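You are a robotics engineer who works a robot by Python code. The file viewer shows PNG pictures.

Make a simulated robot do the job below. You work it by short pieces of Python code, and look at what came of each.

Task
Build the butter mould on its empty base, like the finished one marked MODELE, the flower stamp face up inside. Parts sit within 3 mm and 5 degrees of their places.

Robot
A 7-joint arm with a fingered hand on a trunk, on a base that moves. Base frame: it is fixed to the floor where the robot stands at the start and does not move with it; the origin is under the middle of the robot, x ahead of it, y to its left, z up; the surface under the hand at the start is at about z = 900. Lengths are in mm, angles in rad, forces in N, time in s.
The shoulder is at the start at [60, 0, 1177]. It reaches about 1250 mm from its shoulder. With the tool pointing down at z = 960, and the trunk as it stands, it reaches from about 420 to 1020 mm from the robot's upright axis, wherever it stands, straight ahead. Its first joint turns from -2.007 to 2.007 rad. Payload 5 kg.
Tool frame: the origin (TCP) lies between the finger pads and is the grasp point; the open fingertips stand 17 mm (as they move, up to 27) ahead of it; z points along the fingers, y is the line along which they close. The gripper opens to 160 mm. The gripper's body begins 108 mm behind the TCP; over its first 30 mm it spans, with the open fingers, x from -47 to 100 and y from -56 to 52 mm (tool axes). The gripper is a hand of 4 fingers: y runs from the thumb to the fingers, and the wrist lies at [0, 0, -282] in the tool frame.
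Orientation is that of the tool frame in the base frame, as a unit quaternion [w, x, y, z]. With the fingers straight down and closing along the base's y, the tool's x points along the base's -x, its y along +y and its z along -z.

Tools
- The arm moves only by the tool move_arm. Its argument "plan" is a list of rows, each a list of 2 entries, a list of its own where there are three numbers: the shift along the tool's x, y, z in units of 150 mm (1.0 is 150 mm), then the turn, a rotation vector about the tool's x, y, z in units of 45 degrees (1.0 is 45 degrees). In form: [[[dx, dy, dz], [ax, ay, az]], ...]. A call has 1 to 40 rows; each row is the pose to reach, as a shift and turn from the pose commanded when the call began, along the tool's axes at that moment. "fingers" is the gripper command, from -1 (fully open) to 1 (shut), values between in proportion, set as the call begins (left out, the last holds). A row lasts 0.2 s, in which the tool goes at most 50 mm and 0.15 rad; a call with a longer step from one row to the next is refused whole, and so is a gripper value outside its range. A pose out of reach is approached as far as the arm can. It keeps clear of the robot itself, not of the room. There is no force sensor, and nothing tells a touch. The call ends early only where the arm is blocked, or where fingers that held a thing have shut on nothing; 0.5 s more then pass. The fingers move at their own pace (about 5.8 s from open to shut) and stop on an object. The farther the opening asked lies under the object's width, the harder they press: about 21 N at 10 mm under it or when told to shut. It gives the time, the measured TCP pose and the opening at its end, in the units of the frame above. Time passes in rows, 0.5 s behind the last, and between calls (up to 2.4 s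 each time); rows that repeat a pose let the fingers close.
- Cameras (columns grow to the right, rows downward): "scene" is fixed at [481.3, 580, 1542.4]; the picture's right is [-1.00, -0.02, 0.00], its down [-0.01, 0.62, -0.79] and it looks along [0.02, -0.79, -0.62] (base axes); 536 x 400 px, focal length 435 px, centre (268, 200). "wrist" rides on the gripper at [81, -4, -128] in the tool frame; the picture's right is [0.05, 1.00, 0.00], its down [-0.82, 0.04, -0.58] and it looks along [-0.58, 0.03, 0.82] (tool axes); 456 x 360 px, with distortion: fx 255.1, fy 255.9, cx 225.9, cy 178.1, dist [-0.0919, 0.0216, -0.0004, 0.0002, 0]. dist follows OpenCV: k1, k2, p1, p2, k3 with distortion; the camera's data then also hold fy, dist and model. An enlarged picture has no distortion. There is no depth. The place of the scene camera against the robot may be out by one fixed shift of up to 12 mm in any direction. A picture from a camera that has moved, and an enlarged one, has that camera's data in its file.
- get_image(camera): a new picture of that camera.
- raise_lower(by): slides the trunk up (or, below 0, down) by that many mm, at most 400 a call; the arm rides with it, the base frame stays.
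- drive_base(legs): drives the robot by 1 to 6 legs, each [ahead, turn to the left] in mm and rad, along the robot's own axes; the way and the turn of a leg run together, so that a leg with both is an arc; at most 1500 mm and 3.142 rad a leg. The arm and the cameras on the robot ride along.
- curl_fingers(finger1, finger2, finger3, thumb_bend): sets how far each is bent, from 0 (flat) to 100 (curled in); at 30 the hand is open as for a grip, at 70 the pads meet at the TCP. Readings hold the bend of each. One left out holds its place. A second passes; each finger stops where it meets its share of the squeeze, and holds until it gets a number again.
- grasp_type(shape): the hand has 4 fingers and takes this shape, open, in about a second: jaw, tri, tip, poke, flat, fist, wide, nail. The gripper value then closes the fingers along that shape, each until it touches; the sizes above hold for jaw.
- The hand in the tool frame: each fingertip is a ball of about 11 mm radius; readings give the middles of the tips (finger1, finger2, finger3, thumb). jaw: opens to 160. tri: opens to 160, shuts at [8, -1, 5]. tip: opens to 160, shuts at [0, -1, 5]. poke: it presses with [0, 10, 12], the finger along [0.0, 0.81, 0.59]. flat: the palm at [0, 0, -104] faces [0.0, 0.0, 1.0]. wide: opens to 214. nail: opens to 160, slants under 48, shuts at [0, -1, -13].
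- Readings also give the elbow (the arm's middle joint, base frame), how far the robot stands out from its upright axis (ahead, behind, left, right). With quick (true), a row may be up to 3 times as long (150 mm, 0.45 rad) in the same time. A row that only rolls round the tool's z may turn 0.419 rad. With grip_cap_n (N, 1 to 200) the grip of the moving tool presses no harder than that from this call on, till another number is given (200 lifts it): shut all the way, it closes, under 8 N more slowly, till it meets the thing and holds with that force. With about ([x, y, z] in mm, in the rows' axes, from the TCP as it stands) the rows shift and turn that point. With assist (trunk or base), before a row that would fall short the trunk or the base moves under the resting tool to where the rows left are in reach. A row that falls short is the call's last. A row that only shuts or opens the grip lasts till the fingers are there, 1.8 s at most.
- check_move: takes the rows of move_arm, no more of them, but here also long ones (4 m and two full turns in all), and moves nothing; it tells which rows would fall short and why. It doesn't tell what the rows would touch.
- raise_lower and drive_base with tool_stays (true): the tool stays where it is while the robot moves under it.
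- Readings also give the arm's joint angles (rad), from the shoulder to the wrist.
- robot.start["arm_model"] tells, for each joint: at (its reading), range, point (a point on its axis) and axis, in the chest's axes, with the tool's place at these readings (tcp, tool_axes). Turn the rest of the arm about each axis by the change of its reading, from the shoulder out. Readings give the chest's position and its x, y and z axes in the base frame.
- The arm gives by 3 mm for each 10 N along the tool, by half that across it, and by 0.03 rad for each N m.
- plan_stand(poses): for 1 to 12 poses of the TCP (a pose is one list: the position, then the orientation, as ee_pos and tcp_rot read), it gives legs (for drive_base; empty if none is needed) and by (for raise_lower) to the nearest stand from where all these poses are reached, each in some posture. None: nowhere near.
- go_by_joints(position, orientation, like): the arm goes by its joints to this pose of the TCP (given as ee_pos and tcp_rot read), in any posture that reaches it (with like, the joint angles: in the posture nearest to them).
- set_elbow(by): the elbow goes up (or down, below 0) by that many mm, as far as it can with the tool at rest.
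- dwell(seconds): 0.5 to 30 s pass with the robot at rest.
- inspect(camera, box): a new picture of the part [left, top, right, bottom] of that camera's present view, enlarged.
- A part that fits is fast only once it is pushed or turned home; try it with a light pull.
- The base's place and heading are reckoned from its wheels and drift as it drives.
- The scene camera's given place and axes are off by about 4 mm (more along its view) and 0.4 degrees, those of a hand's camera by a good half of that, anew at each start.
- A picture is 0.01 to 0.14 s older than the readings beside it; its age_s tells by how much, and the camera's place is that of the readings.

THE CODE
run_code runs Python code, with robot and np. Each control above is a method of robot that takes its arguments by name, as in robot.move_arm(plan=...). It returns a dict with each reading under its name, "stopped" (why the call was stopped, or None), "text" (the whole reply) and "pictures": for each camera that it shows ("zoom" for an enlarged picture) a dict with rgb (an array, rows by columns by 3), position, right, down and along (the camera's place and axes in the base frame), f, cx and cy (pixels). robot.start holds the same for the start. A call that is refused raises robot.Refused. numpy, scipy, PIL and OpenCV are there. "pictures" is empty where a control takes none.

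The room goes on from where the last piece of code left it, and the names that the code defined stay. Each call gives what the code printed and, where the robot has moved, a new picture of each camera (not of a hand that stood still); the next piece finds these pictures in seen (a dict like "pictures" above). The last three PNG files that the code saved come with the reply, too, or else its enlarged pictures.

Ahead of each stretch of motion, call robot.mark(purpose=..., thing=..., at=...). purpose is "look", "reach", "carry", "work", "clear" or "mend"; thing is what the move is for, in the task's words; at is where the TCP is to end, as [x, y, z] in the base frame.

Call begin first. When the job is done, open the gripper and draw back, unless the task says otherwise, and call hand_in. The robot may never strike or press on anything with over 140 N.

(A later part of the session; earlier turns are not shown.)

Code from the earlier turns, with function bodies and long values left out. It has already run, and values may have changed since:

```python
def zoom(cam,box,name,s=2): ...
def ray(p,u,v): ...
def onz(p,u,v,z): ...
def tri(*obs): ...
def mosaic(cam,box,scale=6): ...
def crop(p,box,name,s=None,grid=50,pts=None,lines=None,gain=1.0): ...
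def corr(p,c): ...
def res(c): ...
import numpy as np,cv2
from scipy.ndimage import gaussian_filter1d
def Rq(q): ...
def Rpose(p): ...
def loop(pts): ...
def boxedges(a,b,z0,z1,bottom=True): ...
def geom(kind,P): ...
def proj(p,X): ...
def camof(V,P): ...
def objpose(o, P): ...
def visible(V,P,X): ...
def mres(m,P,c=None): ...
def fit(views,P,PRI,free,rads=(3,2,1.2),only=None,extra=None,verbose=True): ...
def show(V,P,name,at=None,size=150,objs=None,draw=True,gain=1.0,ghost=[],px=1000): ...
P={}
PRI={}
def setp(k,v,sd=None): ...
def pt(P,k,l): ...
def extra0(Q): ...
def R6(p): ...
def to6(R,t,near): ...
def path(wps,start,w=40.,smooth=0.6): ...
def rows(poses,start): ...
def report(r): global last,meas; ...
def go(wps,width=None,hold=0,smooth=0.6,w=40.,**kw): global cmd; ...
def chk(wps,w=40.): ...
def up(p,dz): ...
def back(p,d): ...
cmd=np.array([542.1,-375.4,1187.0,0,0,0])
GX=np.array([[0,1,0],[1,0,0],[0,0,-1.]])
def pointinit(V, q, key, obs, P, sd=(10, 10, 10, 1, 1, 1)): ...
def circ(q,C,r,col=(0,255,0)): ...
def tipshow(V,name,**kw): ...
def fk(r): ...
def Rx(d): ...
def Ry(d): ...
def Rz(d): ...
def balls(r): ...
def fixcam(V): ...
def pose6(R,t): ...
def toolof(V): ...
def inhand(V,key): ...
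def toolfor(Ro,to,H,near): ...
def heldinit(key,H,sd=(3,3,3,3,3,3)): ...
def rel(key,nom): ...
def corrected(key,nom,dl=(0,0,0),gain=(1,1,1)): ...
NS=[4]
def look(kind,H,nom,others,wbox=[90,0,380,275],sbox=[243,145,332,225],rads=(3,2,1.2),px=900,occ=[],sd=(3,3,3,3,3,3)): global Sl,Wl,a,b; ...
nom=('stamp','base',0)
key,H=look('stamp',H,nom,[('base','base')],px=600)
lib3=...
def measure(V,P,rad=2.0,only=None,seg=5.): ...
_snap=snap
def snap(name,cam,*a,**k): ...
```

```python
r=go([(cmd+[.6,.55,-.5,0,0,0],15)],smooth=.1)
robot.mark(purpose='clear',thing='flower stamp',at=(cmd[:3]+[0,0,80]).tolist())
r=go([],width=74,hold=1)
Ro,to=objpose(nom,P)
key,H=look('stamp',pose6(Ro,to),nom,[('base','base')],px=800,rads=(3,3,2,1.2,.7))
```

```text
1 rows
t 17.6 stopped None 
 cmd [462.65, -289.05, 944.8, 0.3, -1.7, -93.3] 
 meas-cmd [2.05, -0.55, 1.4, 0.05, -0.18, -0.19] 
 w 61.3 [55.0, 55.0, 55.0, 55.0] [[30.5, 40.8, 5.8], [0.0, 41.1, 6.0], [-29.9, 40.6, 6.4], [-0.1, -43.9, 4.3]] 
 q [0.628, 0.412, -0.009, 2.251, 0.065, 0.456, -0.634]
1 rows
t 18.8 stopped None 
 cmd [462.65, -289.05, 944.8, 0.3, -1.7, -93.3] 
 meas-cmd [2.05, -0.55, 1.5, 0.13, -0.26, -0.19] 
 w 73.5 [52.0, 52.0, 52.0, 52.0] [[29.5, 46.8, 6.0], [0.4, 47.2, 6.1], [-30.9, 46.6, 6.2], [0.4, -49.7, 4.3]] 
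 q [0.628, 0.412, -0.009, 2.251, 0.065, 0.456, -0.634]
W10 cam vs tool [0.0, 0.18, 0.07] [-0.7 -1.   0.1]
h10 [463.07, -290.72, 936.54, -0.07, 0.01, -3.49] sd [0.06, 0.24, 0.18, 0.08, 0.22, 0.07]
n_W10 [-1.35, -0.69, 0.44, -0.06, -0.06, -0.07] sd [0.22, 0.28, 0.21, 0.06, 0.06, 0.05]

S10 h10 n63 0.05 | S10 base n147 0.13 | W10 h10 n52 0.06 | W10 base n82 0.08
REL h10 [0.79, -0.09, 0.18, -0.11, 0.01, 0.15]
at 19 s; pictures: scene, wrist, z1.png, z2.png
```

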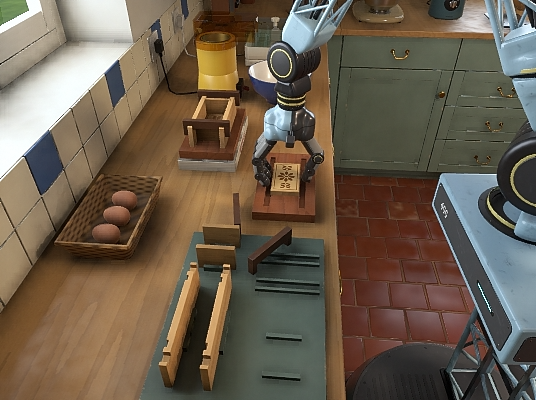

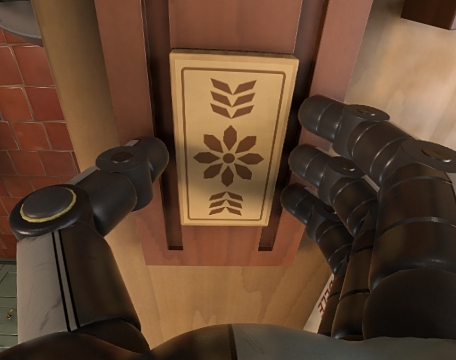

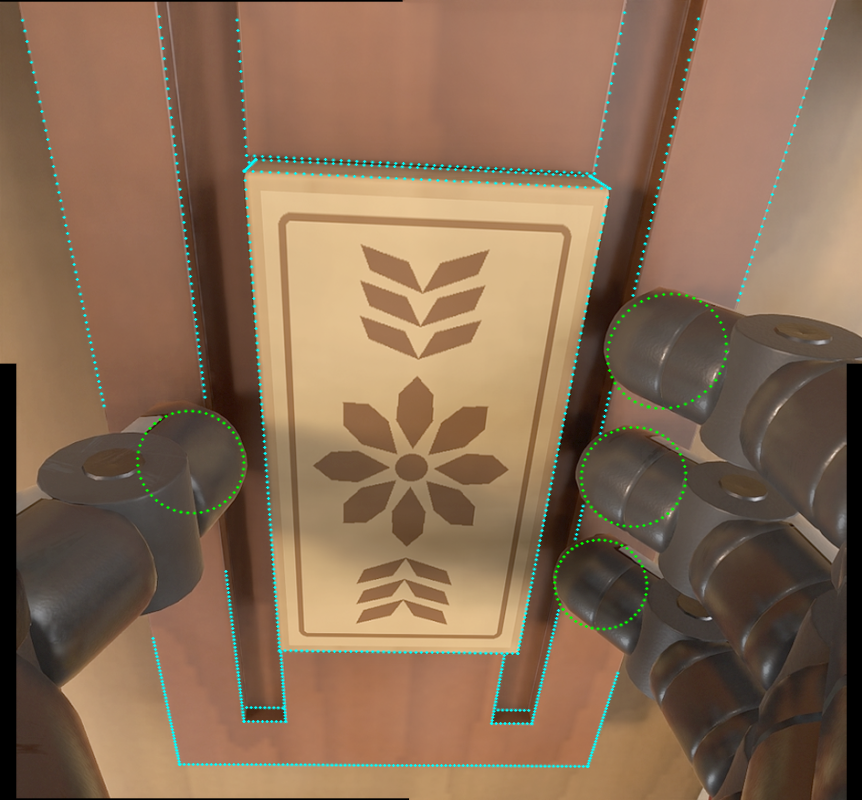

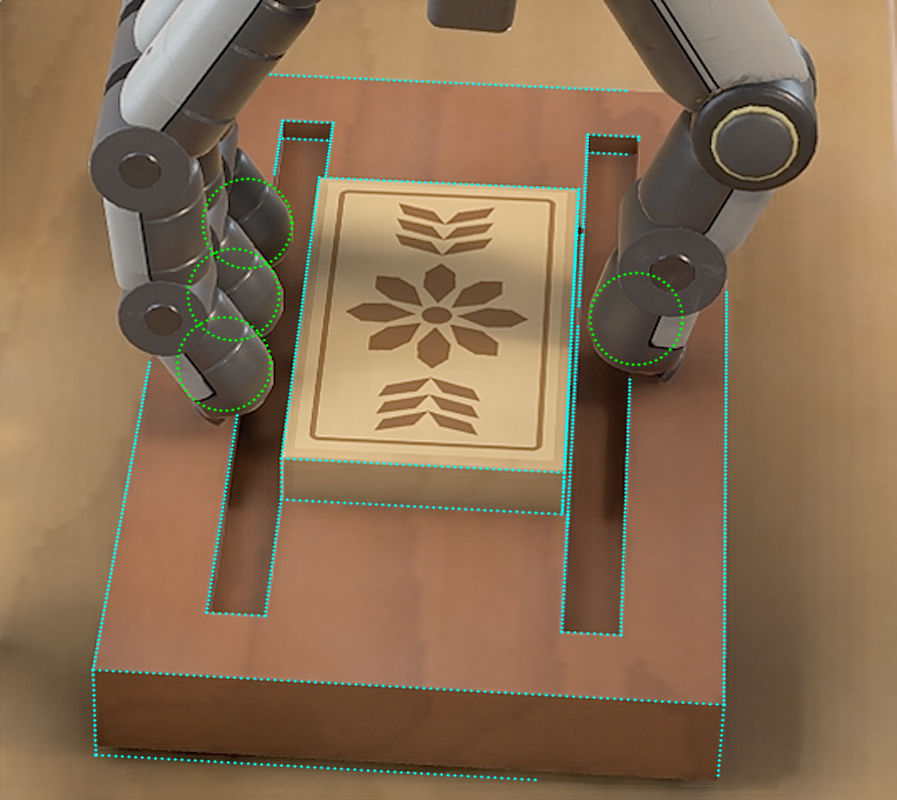

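```python
setp('stP',P[key],[1,1,1,1,1,1])
def grasp_pose(key,G,local,roll,near,yoff=1.0):
    R=Rpose(P[key])@G@Rx(roll);return to6(R,pt(P,key,local)-R@np.array([0,-yoff,5.3]),near)
off=np.array([.5,.2,1.0,0,0,0])
g=grasp_pose('sB',GX,[0,0,-16],-2.5,-93);print(g)
robot.mark(purpose='reach',thing='first long side of the mould',at=g[:3].tolist())
r=go([(up(cmd,20),80),(up(cmd,80)+[15,40,0,0,0,0],180),(up(g,70),220),(up(g,25)-off,120),(g-off,60)],width=74)
```

```text
[639.7 128.5 959.7  -0.2  -2.3 -93.6]
20 rows
t 23.3 stopped None 
 cmd [639.2, 128.31, 958.74, -0.18, -2.35, -93.63] 
 meas-cmd [0.0, 2.09, 25.76, 0.49, 4.53, 0.22] 
 w 72.8 [52.0, 52.0, 52.0, 50.0] [[29.5, 46.8, 6.0], [0.4, 47.2, 6.1], [-30.9, 46.6, 6.2], [0.3, -49.4, 1.6]] 
 q [-0.098, 0.511, 0.145, 1.944, -0.086, 0.731, 0.349]
at 23 s; pictures: scene, wrist
```

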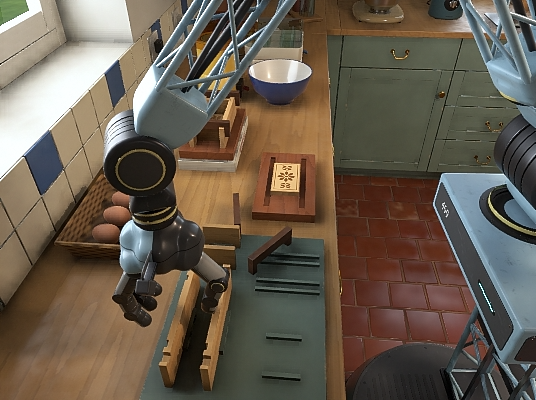

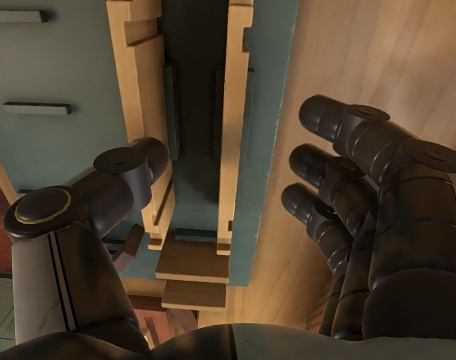

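```python
robot.mark(purpose='mend',thing='thumb off the nearer long side',at=(cmd[:3]+[0,0,37]).tolist())
r=go([(up(cmd,37),60)],smooth=.3)
setp('sA2',P['sA'],[5,5,1,.3,3,3]);setp('sB2',P['sB'],[5,5,1,.3,3,3])
ob=[('side','sA2'),('side','sB2'),('end','e1'),('end','e2'),('clamp','c2')]
W11=snap('W11','wrist',[70,0,300,320],ob);S11=snap('S11','scene',[150,215,300,400],ob);NS[0]=11
ms=fit([S11,W11],P,PRI,['sA2','sB2','n_W11'],rads=(3,3,2,1.2,.7))
print(P['sA2']-P['sA'],P['sB2']-P['sB'])
a=tipshow(W11,'z1.png',gain=1.5);b=tipshow(S11,'z2.png',gain=1.5)
```

```text
5 rows
t 24.8 stopped None 
 cmd [639.2, 128.31, 995.74, -0.18, -2.35, -93.63] 
 meas-cmd [-0.2, 1.39, 1.16, -0.06, -0.08, 0.14] 
 w 73.8 [52.0, 52.0, 52.0, 53.0] [[29.5, 46.8, 6.0], [0.4, 47.2, 6.1], [-30.9, 46.6, 6.2], [0.3, -49.0, 5.2]] 
 q [-0.126, 0.454, 0.12, 2.002, -0.108, 0.653, 0.382]
W11 cam vs tool [0.02, 0.14, -0.14] [ 1.9 -0.5  1.6]
sA2 [579.19, 132.42, 970.19, -0.04, 0.23, -3.6] sd [0.06, 0.16, 0.23, 0.07, 0.08, 0.03]
sB2 [638.97, 128.45, 970.12, -0.1, 0.28, -3.69] sd [0.08, 0.18, 0.24, 0.09, 0.08, 0.04]
n_W11 [-0.58, 0.86, 0.2, -0.05, -0.01, 0.09] sd [0.22, 0.23, 0.24, 0.05, 0.05, 0.04]

S11 sA2 n83 0.14 | S11 sB2 n91 0.13 | S11 e1 n46 0.05 | S11 e2 n42 0.07 | S11 c2 n76 0.09 | W11 sA2 n96 0.12 | W11 sB2 n92 0.11 | W11 e1 n39 0.08 | W11 e2 n45 0.12 | W11 c2 n17 0.18
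[ 0.  -0.1 -0.2 -0.   0.1  0.1] [ 0.  -0.1 -0.3 -0.1  0.1 -0.1]
at 25 s; pictures: scene, wrist, z1.png, z2.png
```

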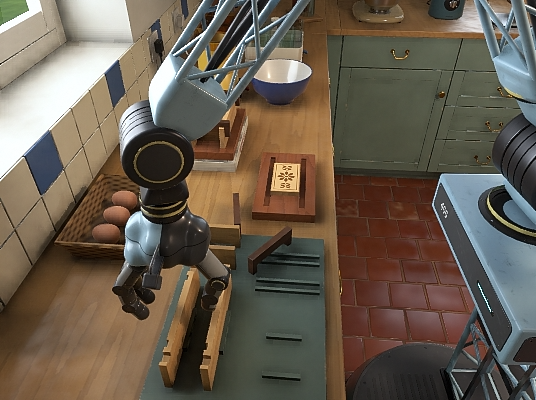

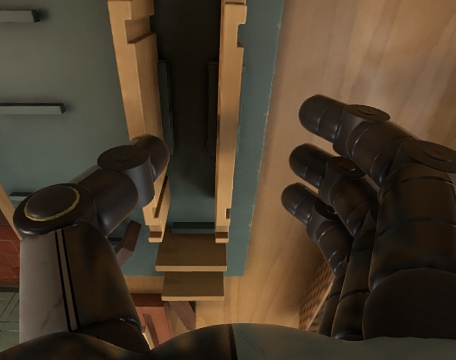

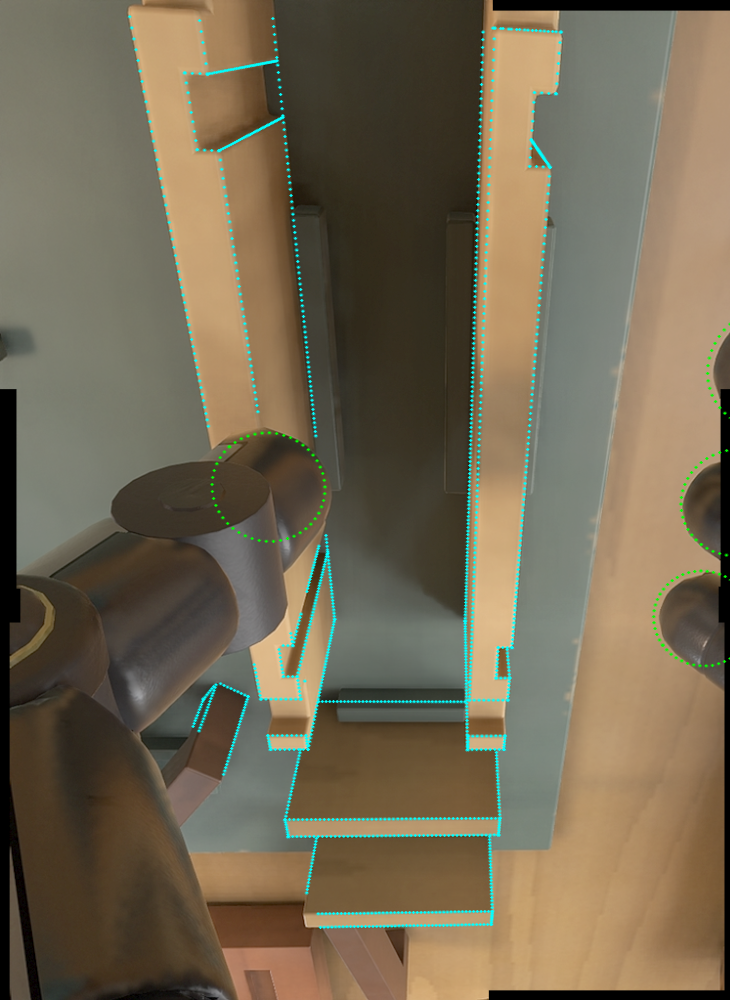

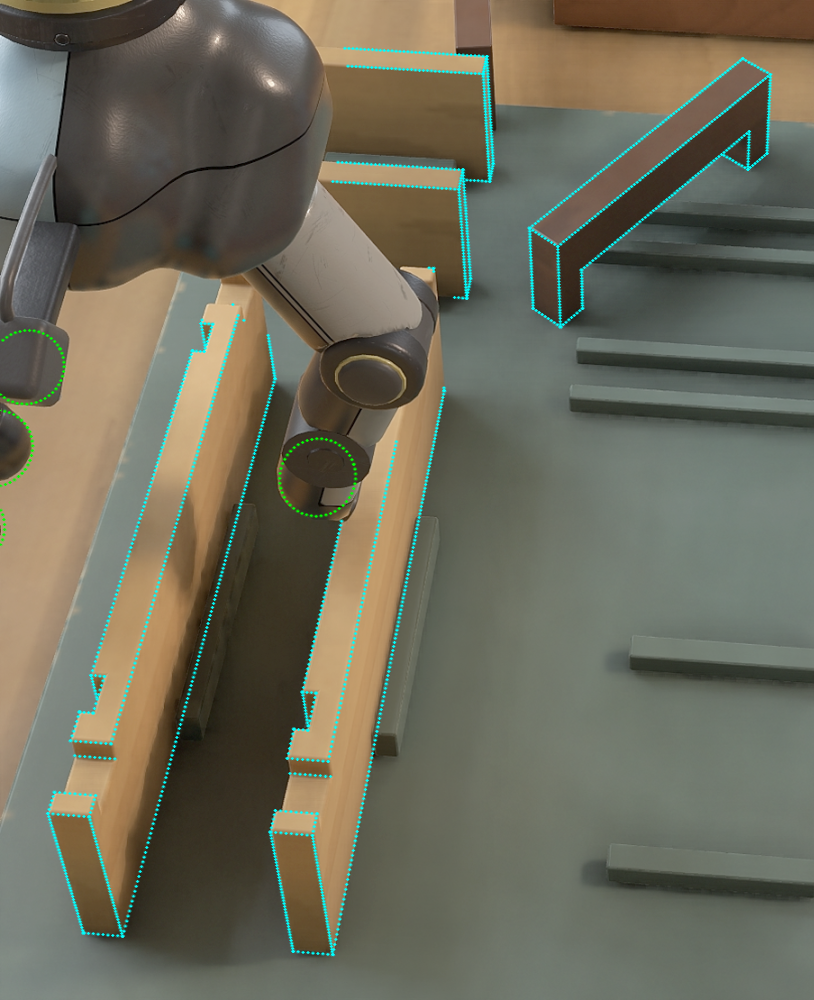

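```python
r=go([],width=26,hold=1)
assert r['grip_width']<31
robot.mark(purpose='reach',thing='first long side of the mould',at=g[:3].tolist())
r=go([(g-off-[0,.6,0,0,0,0],60)],smooth=.4)
ob=[('side','sA2'),('side','sB2'),('end','e1'),('end','e2')]
W12=snap('W12','wrist',[70,0,340,320],ob);S12=snap('S12','scene',[120,250,250,400],ob);NS[0]=12
ms=fit([W12],P,PRI,['n_W12'],rads=(3,3,2,1.2,.7))
a=tipshow(W12,'z1.png',gain=1.5,px=800);b=tipshow(S12,'z2.png',gain=1.5,px=800)
Rt,tt=toolof(W12);print((tt+W12['tips']@Rt.T-P['sB2'][:3])@Rpose(P['sB2']))
```

```text
1 rows
t 26.9 stopped None 
 cmd [639.2, 128.31, 995.74, -0.18, -2.35, -93.63] 
 meas-cmd [0.0, 1.29, 0.66, -0.06, -0.08, 0.14] 
 w 26.1 [64.0, 64.0, 63.0, 64.0] [[30.4, 22.9, 5.7], [-0.5, 22.6, 6.5], [-30.4, 23.7, 6.3], [-0.3, -25.0, 3.4]] 
 q [-0.126, 0.454, 0.12, 2.002, -0.11, 0.651, 0.382]
6 rows
t 28.6 stopped None 
 cmd [639.2, 127.71, 958.74, -0.18, -2.35, -93.63] 
 meas-cmd [0.6, -0.01, 0.26, -0.06, -0.08, 0.14] 
 w 25.2 [64.0, 64.0, 64.0, 64.0] [[29.4, 23.0, 7.7], [-0.5, 22.6, 6.5], [-29.5, 22.8, 7.4], [-0.3, -25.0, 3.4]] 
 q [-0.136, 0.51, 0.108, 2.018, -0.122, 0.581, 0.393]
W12 cam vs tool [0.03, 0.12, -0.13] [-0.4 -0.2  1.8]
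n_W12 [-1.02, 0.32, -0.82, -0.08, -0.01, 0.04] sd [0.17, 0.2, 0.09, 0.05, 0.05, 0.05]

W12 sA2 n48 0.09 | W12 sB2 n84 0.10 | W12 e1 n2 0.08 | W12 e2 n24 0.12
[[ 23.   28.7 -16.6]
 [ 22.6  -1.2 -15.4]
 [ 22.9 -30.2 -16.2]
 [-25.1  -1.1 -14.5]]
at 29 s; pictures: scene, wrist, z1.png, z2.png
```

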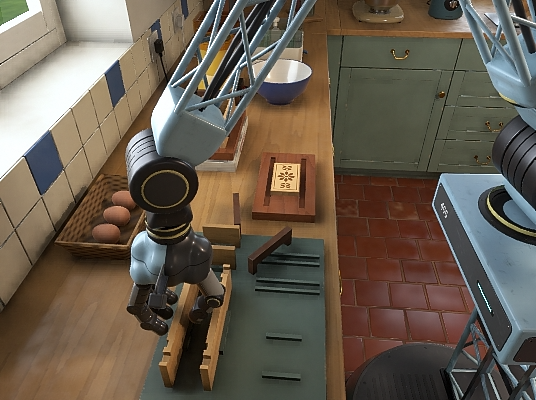

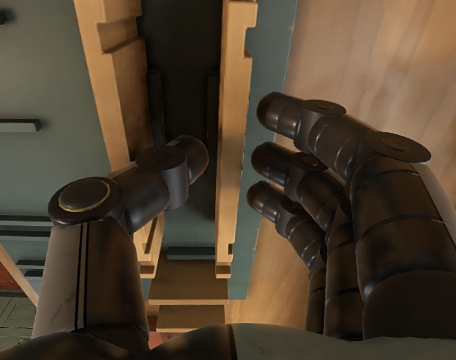

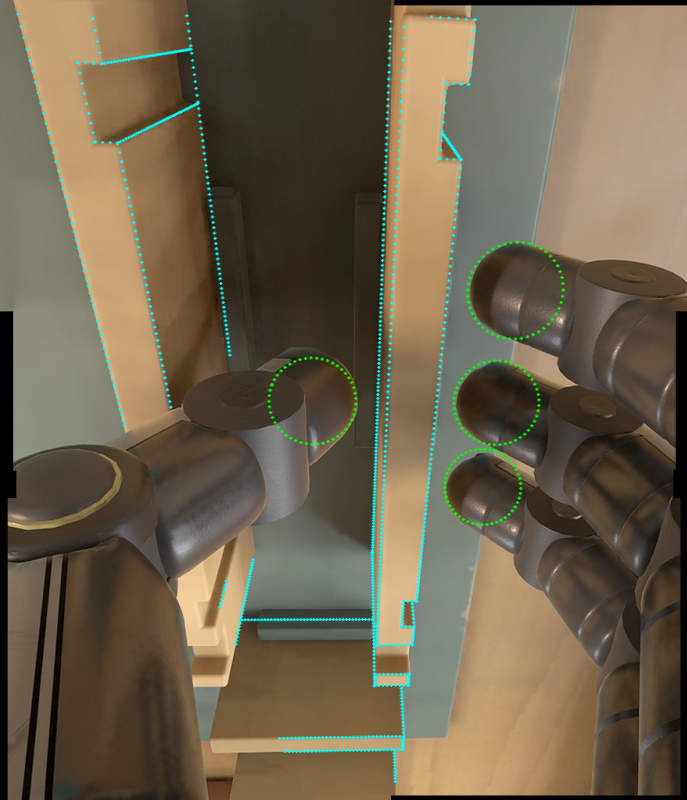

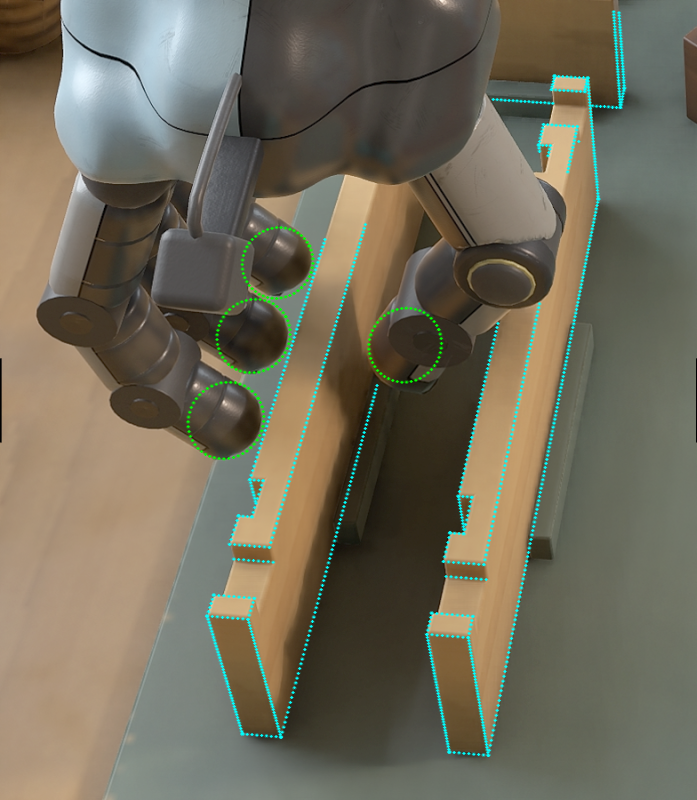

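```python
r=go([],width=0,hold=1,grip_cap_n=15)
RADS=(3,3,2,1.2,.7)
key,H=look('side',P['sB2'],None,[('side','sA2'),('end','e2')],wbox=[70,0,340,320],sbox=[120,250,250,400],px=800,rads=RADS)
print(P[key]-P['sB2'],pose6(GX@H[0],H[1]))
```

```text
1 rows
t 29.9 stopped None 
 cmd [639.2, 127.71, 958.74, -0.18, -2.35, -93.63] 
 meas-cmd [0.7, -0.01, 0.16, 0.02, -0.16, -0.02] 
 w 5.9 [69.0, 69.0, 69.0, 68.0] [[30.0, 13.0, 7.2], [0.1, 12.6, 5.8], [-30.2, 12.8, 7.1], [-0.5, -16.9, 4.0]] 
 q [-0.134, 0.51, 0.108, 2.018, -0.122, 0.579, 0.393]
W13 cam vs tool [-0.05, 0.19, 0.03] [-0.5 -0.   1.7]
h13 [637.56, 128.38, 969.93, -0.1, -0.54, -3.77] sd [0.08, 0.13, 0.19, 0.09, 0.1, 0.05]
n_W13 [-1.29, 0.28, -0.64, -0.14, 0.02, 0.01] sd [0.21, 0.24, 0.11, 0.06, 0.07, 0.06]

S13 h13 n68 0.16 | S13 sA2 n107 0.13 | S13 e2 n21 0.18 | W13 h13 n73 0.13 | W13 sA2 n43 0.11 | W13 e2 n23 0.18
[-1.4 -0.1 -0.2 -0.  -0.8 -0.1] [  0.8  -0.6 -10.    0.1   1.9  -0.1]
at 30 s; pictures: scene, wrist, z1.png, z2.png
```

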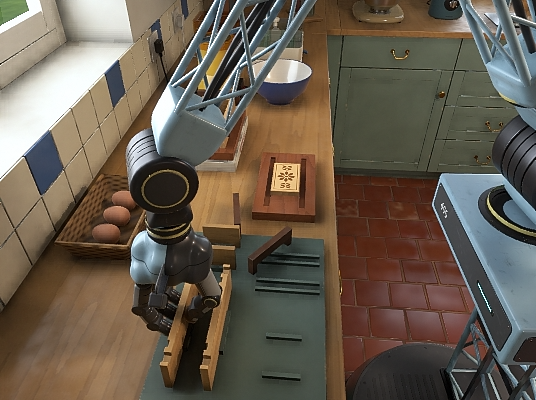

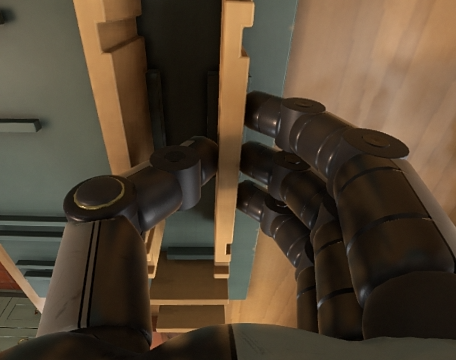

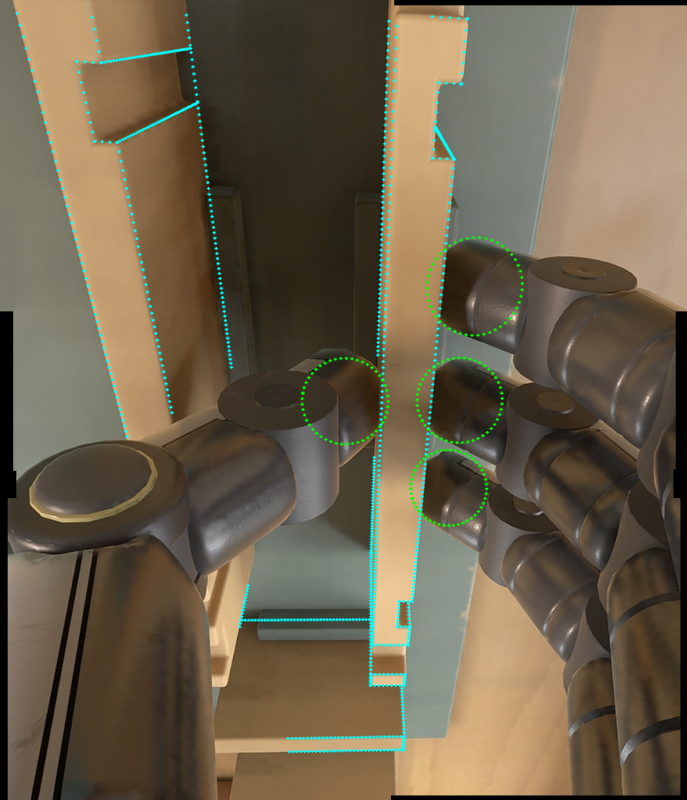

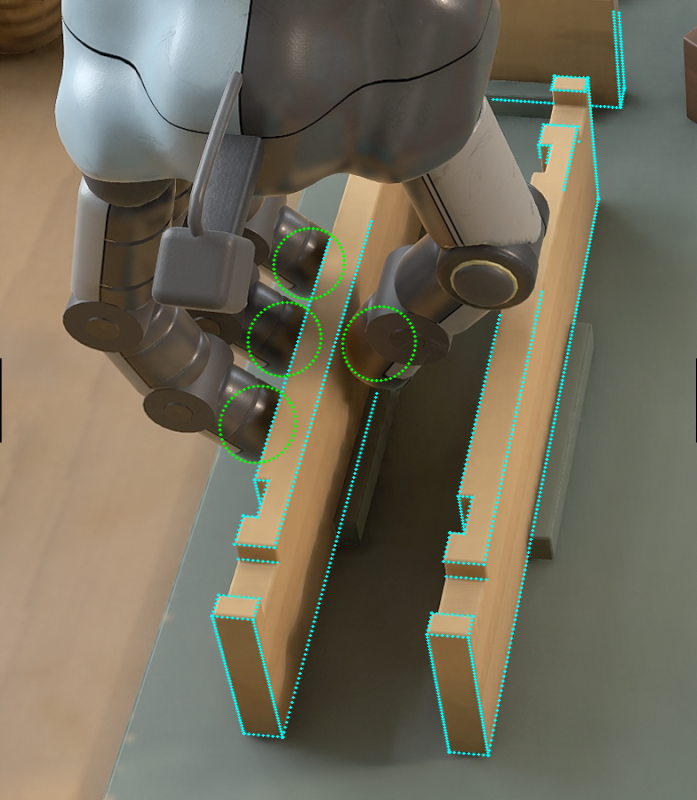

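```python
nom=('side','base',-1);Ro,to=objpose(nom,P);tg=toolfor(Ro,to,H,-93);print(tg)
robot.mark(purpose='carry',thing='first long side of the mould',at=tg[:3].tolist())
off=np.array([.5,.2,.8,0,0,0])
r=go([(up(cmd,18),50),(up(cmd,95),140),(up(tg,80)+[15,30,0,0,0,0],200),(up(tg,23)-off+[-1,0,0,0,0,0],90)])
key,H=look('side',H,nom,[('base','base'),('stamp','stP')],wbox=[110,0,420,300],sbox=[245,120,334,225],rads=RADS)
print(pose6(GX@H[0],H[1]))
```

```text
[ 423.3 -288.9  970.9   -0.2   -1.9  -93.5]
23 rows
t 34.9 stopped None 
 cmd [421.82, -289.08, 993.15, -0.15, -1.9, -93.5] 
 meas-cmd [0.38, 0.68, 1.05, 0.08, -0.37, 0.02] 
 w 6.3 [69.0, 69.0, 69.0, 68.0] [[30.0, 13.0, 7.2], [0.1, 12.6, 5.8], [-30.2, 12.8, 7.1], [-0.5, -16.9, 4.0]] 
 q [0.595, 0.276, -0.101, 2.316, 0.101, 0.522, -0.717]
W14 cam vs tool [-0.11, 0.18, -0.03] [-0.4 -0.4  1.9]
h14 [421.99, -288.38, 1003.8, 0.04, 1.68, -3.81] sd [0.06, 0.18, 0.15, 0.06, 0.09, 0.03]
n_W14 [0.15, 0.05, 1.16, -0.03, -0.02, 0.03] sd [0.2, 0.3, 0.14, 0.07, 0.06, 0.04]

S14 h14 n102 0.23 | S14 base n151 0.16 | S14 stP n46 0.12 | W14 h14 n76 0.14 | W14 base n28 0.17 | W14 stP n17 0.06
REL h14 [-0.42, -0.33, 22.9, 0.01, 1.68, -0.17]
[  0.9   0.1 -10.2   0.1   3.9  -0.3]
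at 35 s; pictures: scene, wrist, z1.png, z2.png
```

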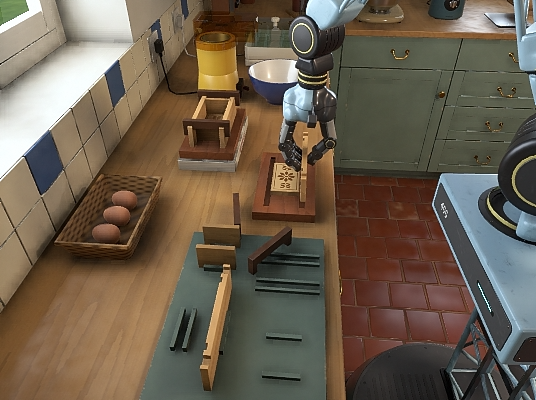

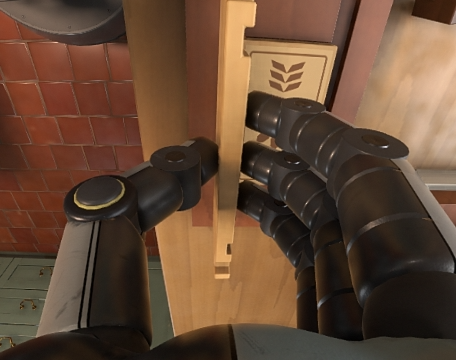

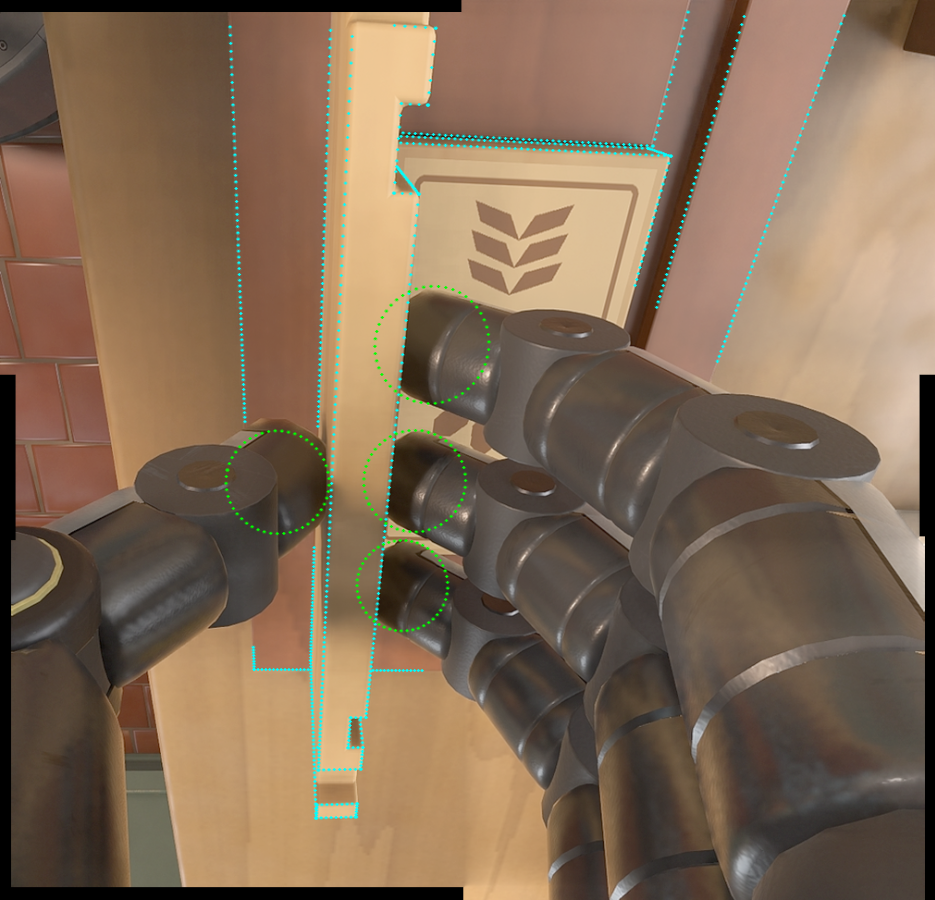

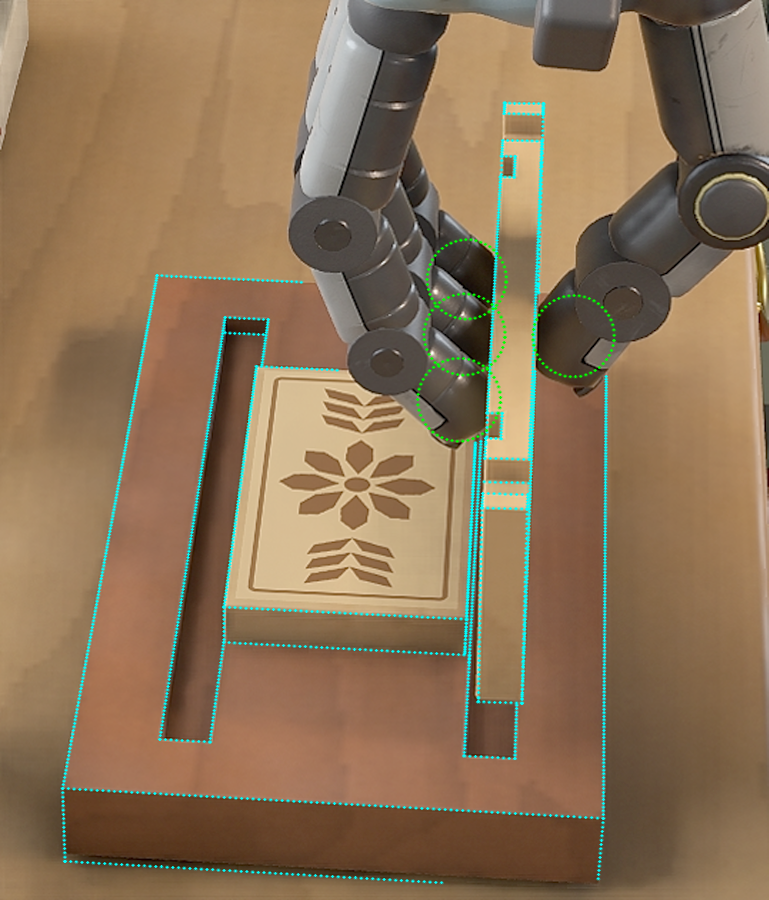

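```python
def ends(key,nom):
    Ro,to=objpose(nom,P);Rb=Rpose(P[nom[1]]);k=nom[0];g=lambda s:P[s][0]
    L={'side':[(0,s*g('SLn'),-g('SH')) for s in(-1,1)],'end':[(s*g('EW'),0,-g('EH')) for s in(-1,1)],'clamp':[(s*g('CI'),0,-h) for h in(g('CH'),g('CB')) for s in(-1,1)]}[k]
    for l in L: print('  corner',np.round(Rb.T@(pt(P,key,l)-P[nom[1]][:3]),2).tolist())
r=go([(corrected(key,nom,(0,0,8.5)),30)],smooth=.4)
key,H=look('side',H,nom,[('base','base'),('stamp','stP')],wbox=[110,0,420,300],sbox=[245,120,334,225],rads=RADS,px=700)
ends(key,nom)
c=show(Sl,P,'z3.png',at=pt(P,key,[0,100,-50]),size=35,gain=1.5,draw=False,px=700)
```

```text
5 rows
t 36.2 stopped None 
 cmd [422.57, -288.8, 978.75, -0.26, -3.57, -93.33] 
 meas-cmd [0.63, 0.8, -0.05, 0.15, -0.15, -0.16] 
 w 6.3 [69.0, 69.0, 69.0, 68.0] [[30.0, 13.0, 7.2], [0.1, 12.6, 5.8], [-30.2, 12.8, 7.1], [-0.5, -16.9, 4.0]] 
 q [0.623, 0.297, -0.079, 2.337, 0.141, 0.463, -0.763]
W15 cam vs tool [0.01, 0.08, -0.08] [-0.  -0.9  1.4]
h15 [422.61, -288.11, 989.34, 0.1, -0.01, -3.67] sd [0.06, 0.18, 0.15, 0.06, 0.1, 0.04]
n_W15 [-0.22, 0.56, 0.32, -0.1, 0.1, -0.03] sd [0.2, 0.27, 0.13, 0.07, 0.06, 0.04]

S15 h15 n85 0.29 | S15 base n131 0.12 | S15 stP n41 0.17 | W15 h15 n77 0.12 | W15 base n43 0.08 | W15 stP n16 0.06
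REL h15 [0.18, -0.02, 8.44, 0.06, -0.01, -0.04]
  corner [-39.8, -101.66, 2.78]
  corner [-39.67, 101.75, 3.01]
at 36 s; pictures: scene, wrist, z1.png, z2.png, z3.png
```

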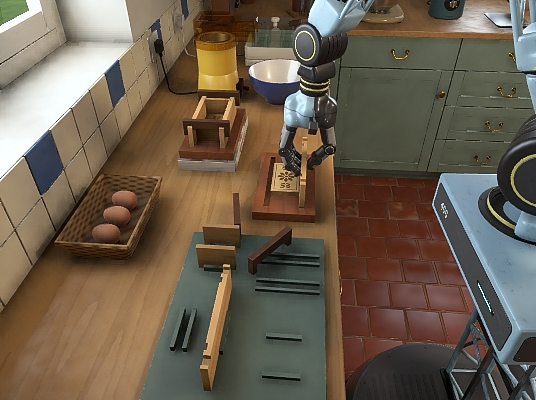

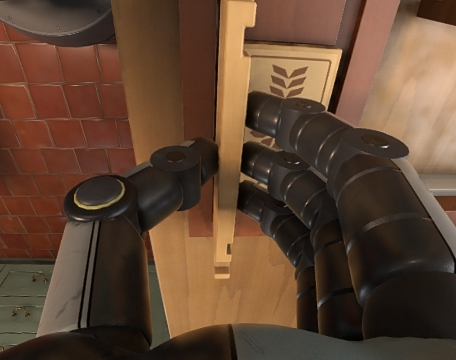

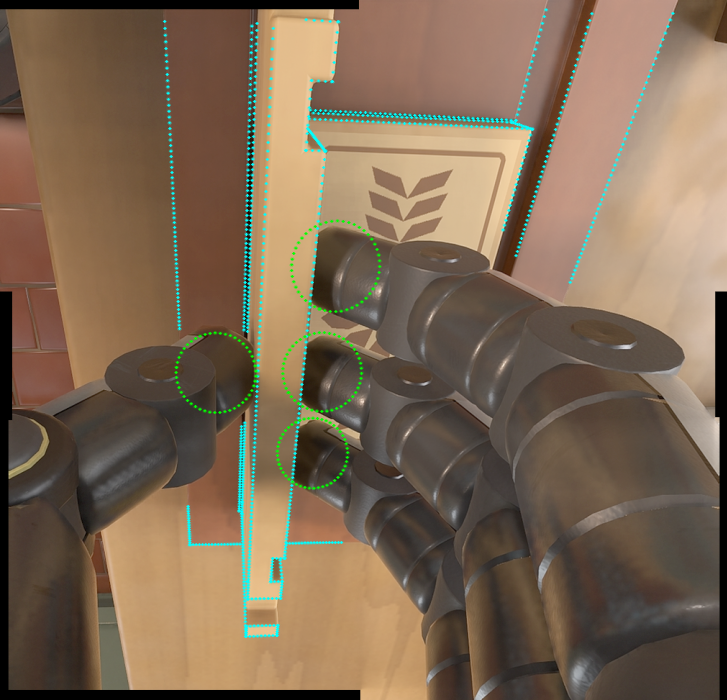

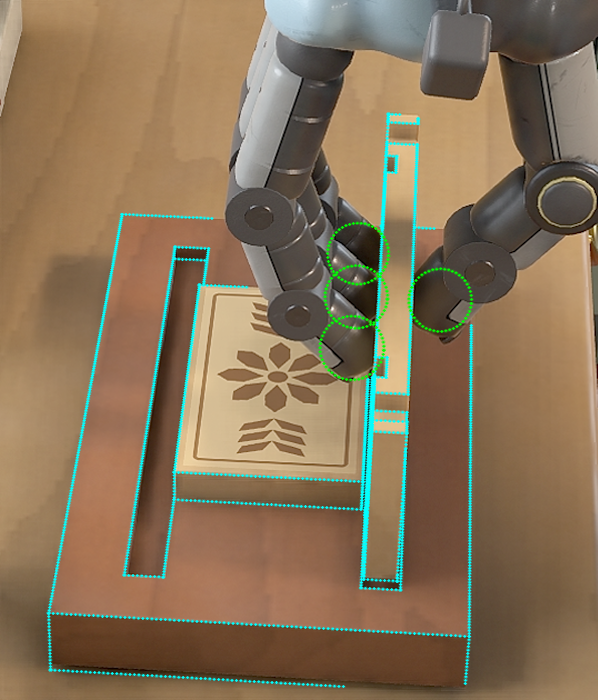

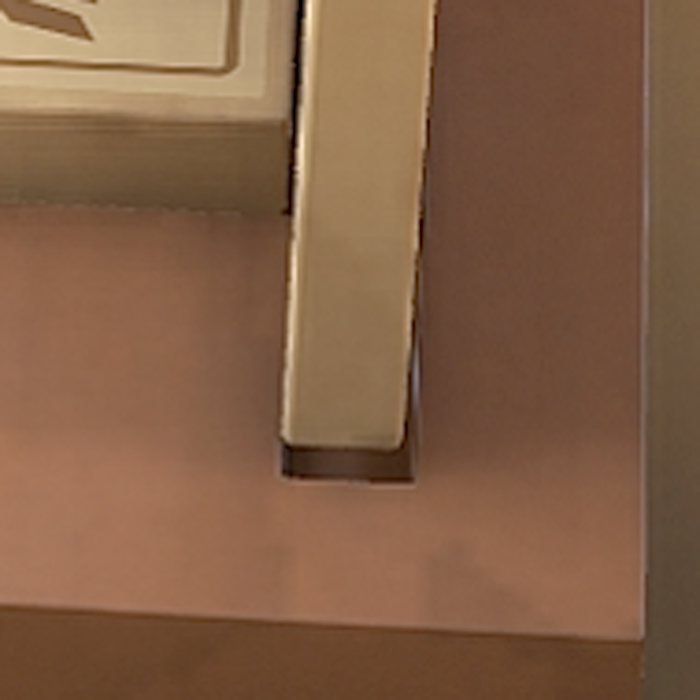

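```python
r=go([(corrected(key,nom,(-.1,0,-1.0),gain=(0,0,0)),15)],smooth=.3)
key,H=look('side',H,nom,[('base','base'),('stamp','stP')],wbox=[110,0,420,300],sbox=[245,120,334,225],rads=RADS,px=700)
ends(key,nom)
c=show(Sl,P,'z3.png',at=pt(P,key,[0,100,-50]),size=35,gain=1.5,draw=False,px=600)
```

```text
5 rows
t 37.4 stopped None 
 cmd [422.28, -288.75, 969.31, -0.26, -3.57, -93.33] 
 meas-cmd [0.82, 0.75, 3.69, 0.23, -0.24, -0.16] 
 w 6.4 [69.0, 69.0, 69.0, 68.0] [[30.0, 13.0, 7.2], [0.1, 12.6, 5.8], [-30.2, 12.8, 7.1], [-0.5, -16.9, 4.0]] 
 q [0.632, 0.311, -0.073, 2.339, 0.15, 0.447, -0.771]
W16 cam vs tool [0.07, 0.18, -0.04] [-0.2 -0.4  0.7]
h16 [421.94, -288.72, 983.09, 1.36, 0.27, -3.77] sd [0.06, 0.13, 0.12, 0.05, 0.1, 0.04]
n_W16 [-0.67, 0.73, 0.98, 0.02, -0.01, 0.0] sd [0.2, 0.26, 0.13, 0.07, 0.06, 0.04]

S16 h16 n111 0.32 | S16 base n143 0.14 | S16 stP n38 0.17 | W16 h16 n77 0.13 | W16 base n42 0.18 | W16 stP n17 0.07
REL h16 [-0.45, -0.68, 2.19, 1.33, 0.26, -0.14]
  corner [-40.92, -100.93, -5.7]
  corner [-40.41, 102.42, -0.99]
at 37 s; pictures: scene, wrist, z1.png, z2.png, z3.png
```

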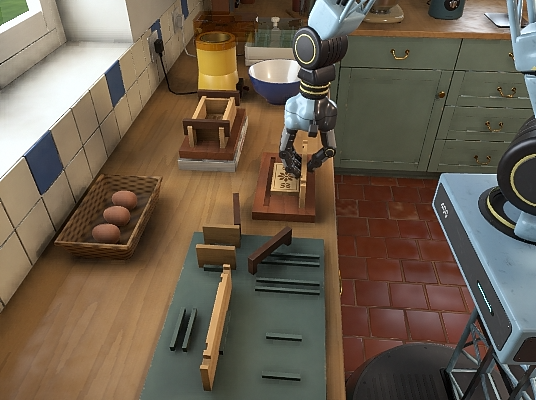

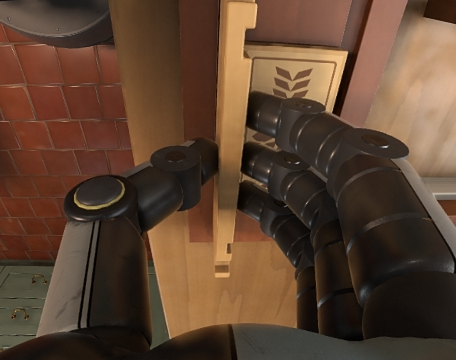

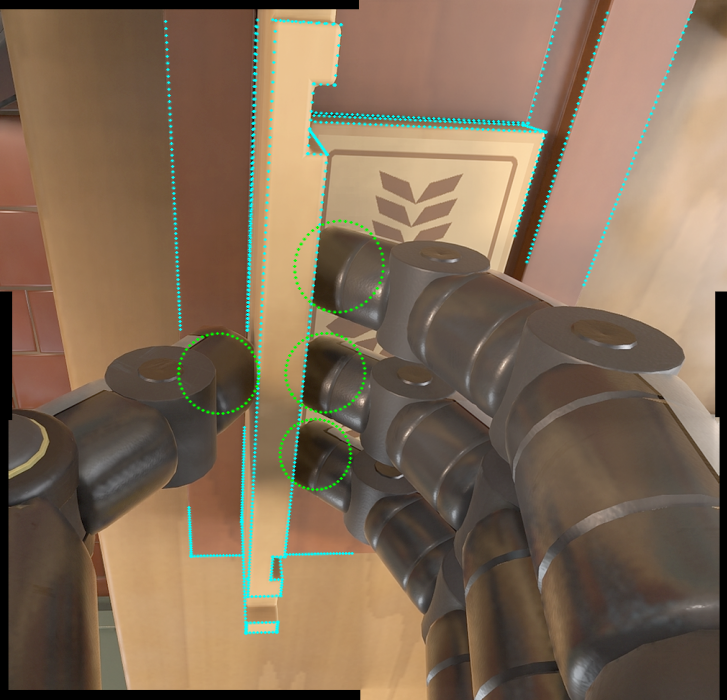

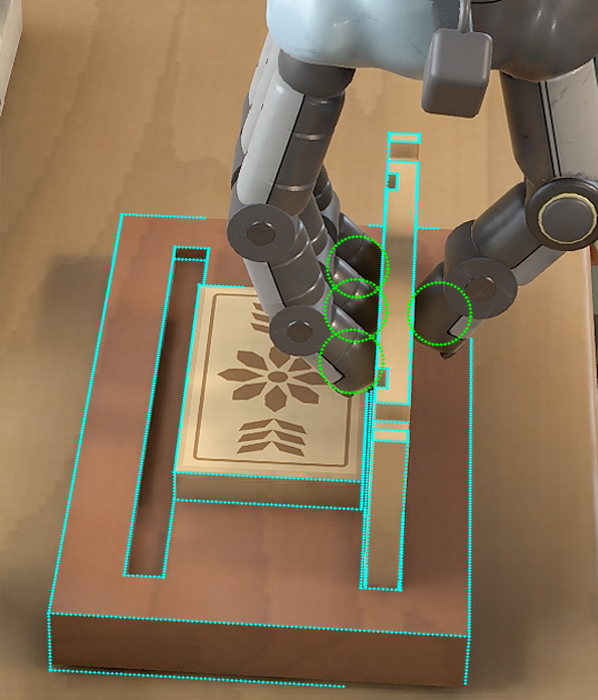

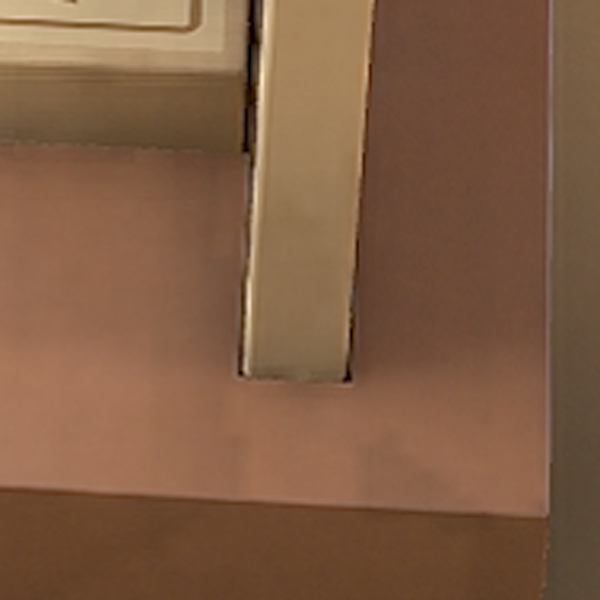

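```python
p2=corrected(key,nom,(-.3,-.5,3.2),gain=(1,0,0));print(p2-cmd)
r=go([(cmd+[0,-1.3,1.5,0,0,0],6),(p2,4)],smooth=.2,w=4)
key,H=look('side',H,nom,[('base','base'),('stamp','stP')],wbox=[110,0,420,300],sbox=[245,120,334,225],rads=RADS,px=700)
ends(key,nom)
c=show(Sl,P,'z3.png',at=pt(P,key,[0,100,-50]),size=35,gain=1.5,draw=False,px=600)
```

```text
[ 0.1 -0.2  1.  -1.3  0.1  0. ]
5 rows
t 38.8 stopped None 
 cmd [422.42, -288.9, 970.33, -1.59, -3.49, -93.29] 
 meas-cmd [-0.42, 1.6, 2.07, 0.26, -0.12, -0.28] 
 w 6.2 [69.0, 69.0, 69.0, 68.0] [[30.0, 13.0, 7.2], [0.1, 12.6, 5.8], [-30.2, 12.8, 7.1], [-0.5, -16.9, 4.0]] 
 q [0.6, 0.307, -0.093, 2.351, 0.122, 0.422, -0.737]
W17 cam vs tool [-0.1, -0.06, 0.1] [-0.6 -1.2 -0.4]
h17 [422.35, -287.31, 981.37, -0.43, 0.3, -3.54] sd [0.06, 0.14, 0.13, 0.06, 0.11, 0.04]
n_W17 [0.28, -0.05, 1.3, 0.02, 0.19, -0.15] sd [0.2, 0.27, 0.14, 0.07, 0.06, 0.05]

S17 h17 n120 0.20 | S17 base n145 0.14 | S17 stP n38 0.16 | W17 h17 n66 0.13 | W17 base n30 0.14 | W17 stP n17 0.10
REL h17 [-0.13, 0.76, 0.46, -0.47, 0.3, 0.1]
  corner [-40.21, -101.44, -4.26]
  corner [-40.56, 101.95, -5.91]
at 39 s; pictures: scene, wrist, z1.png, z2.png, z3.png
```

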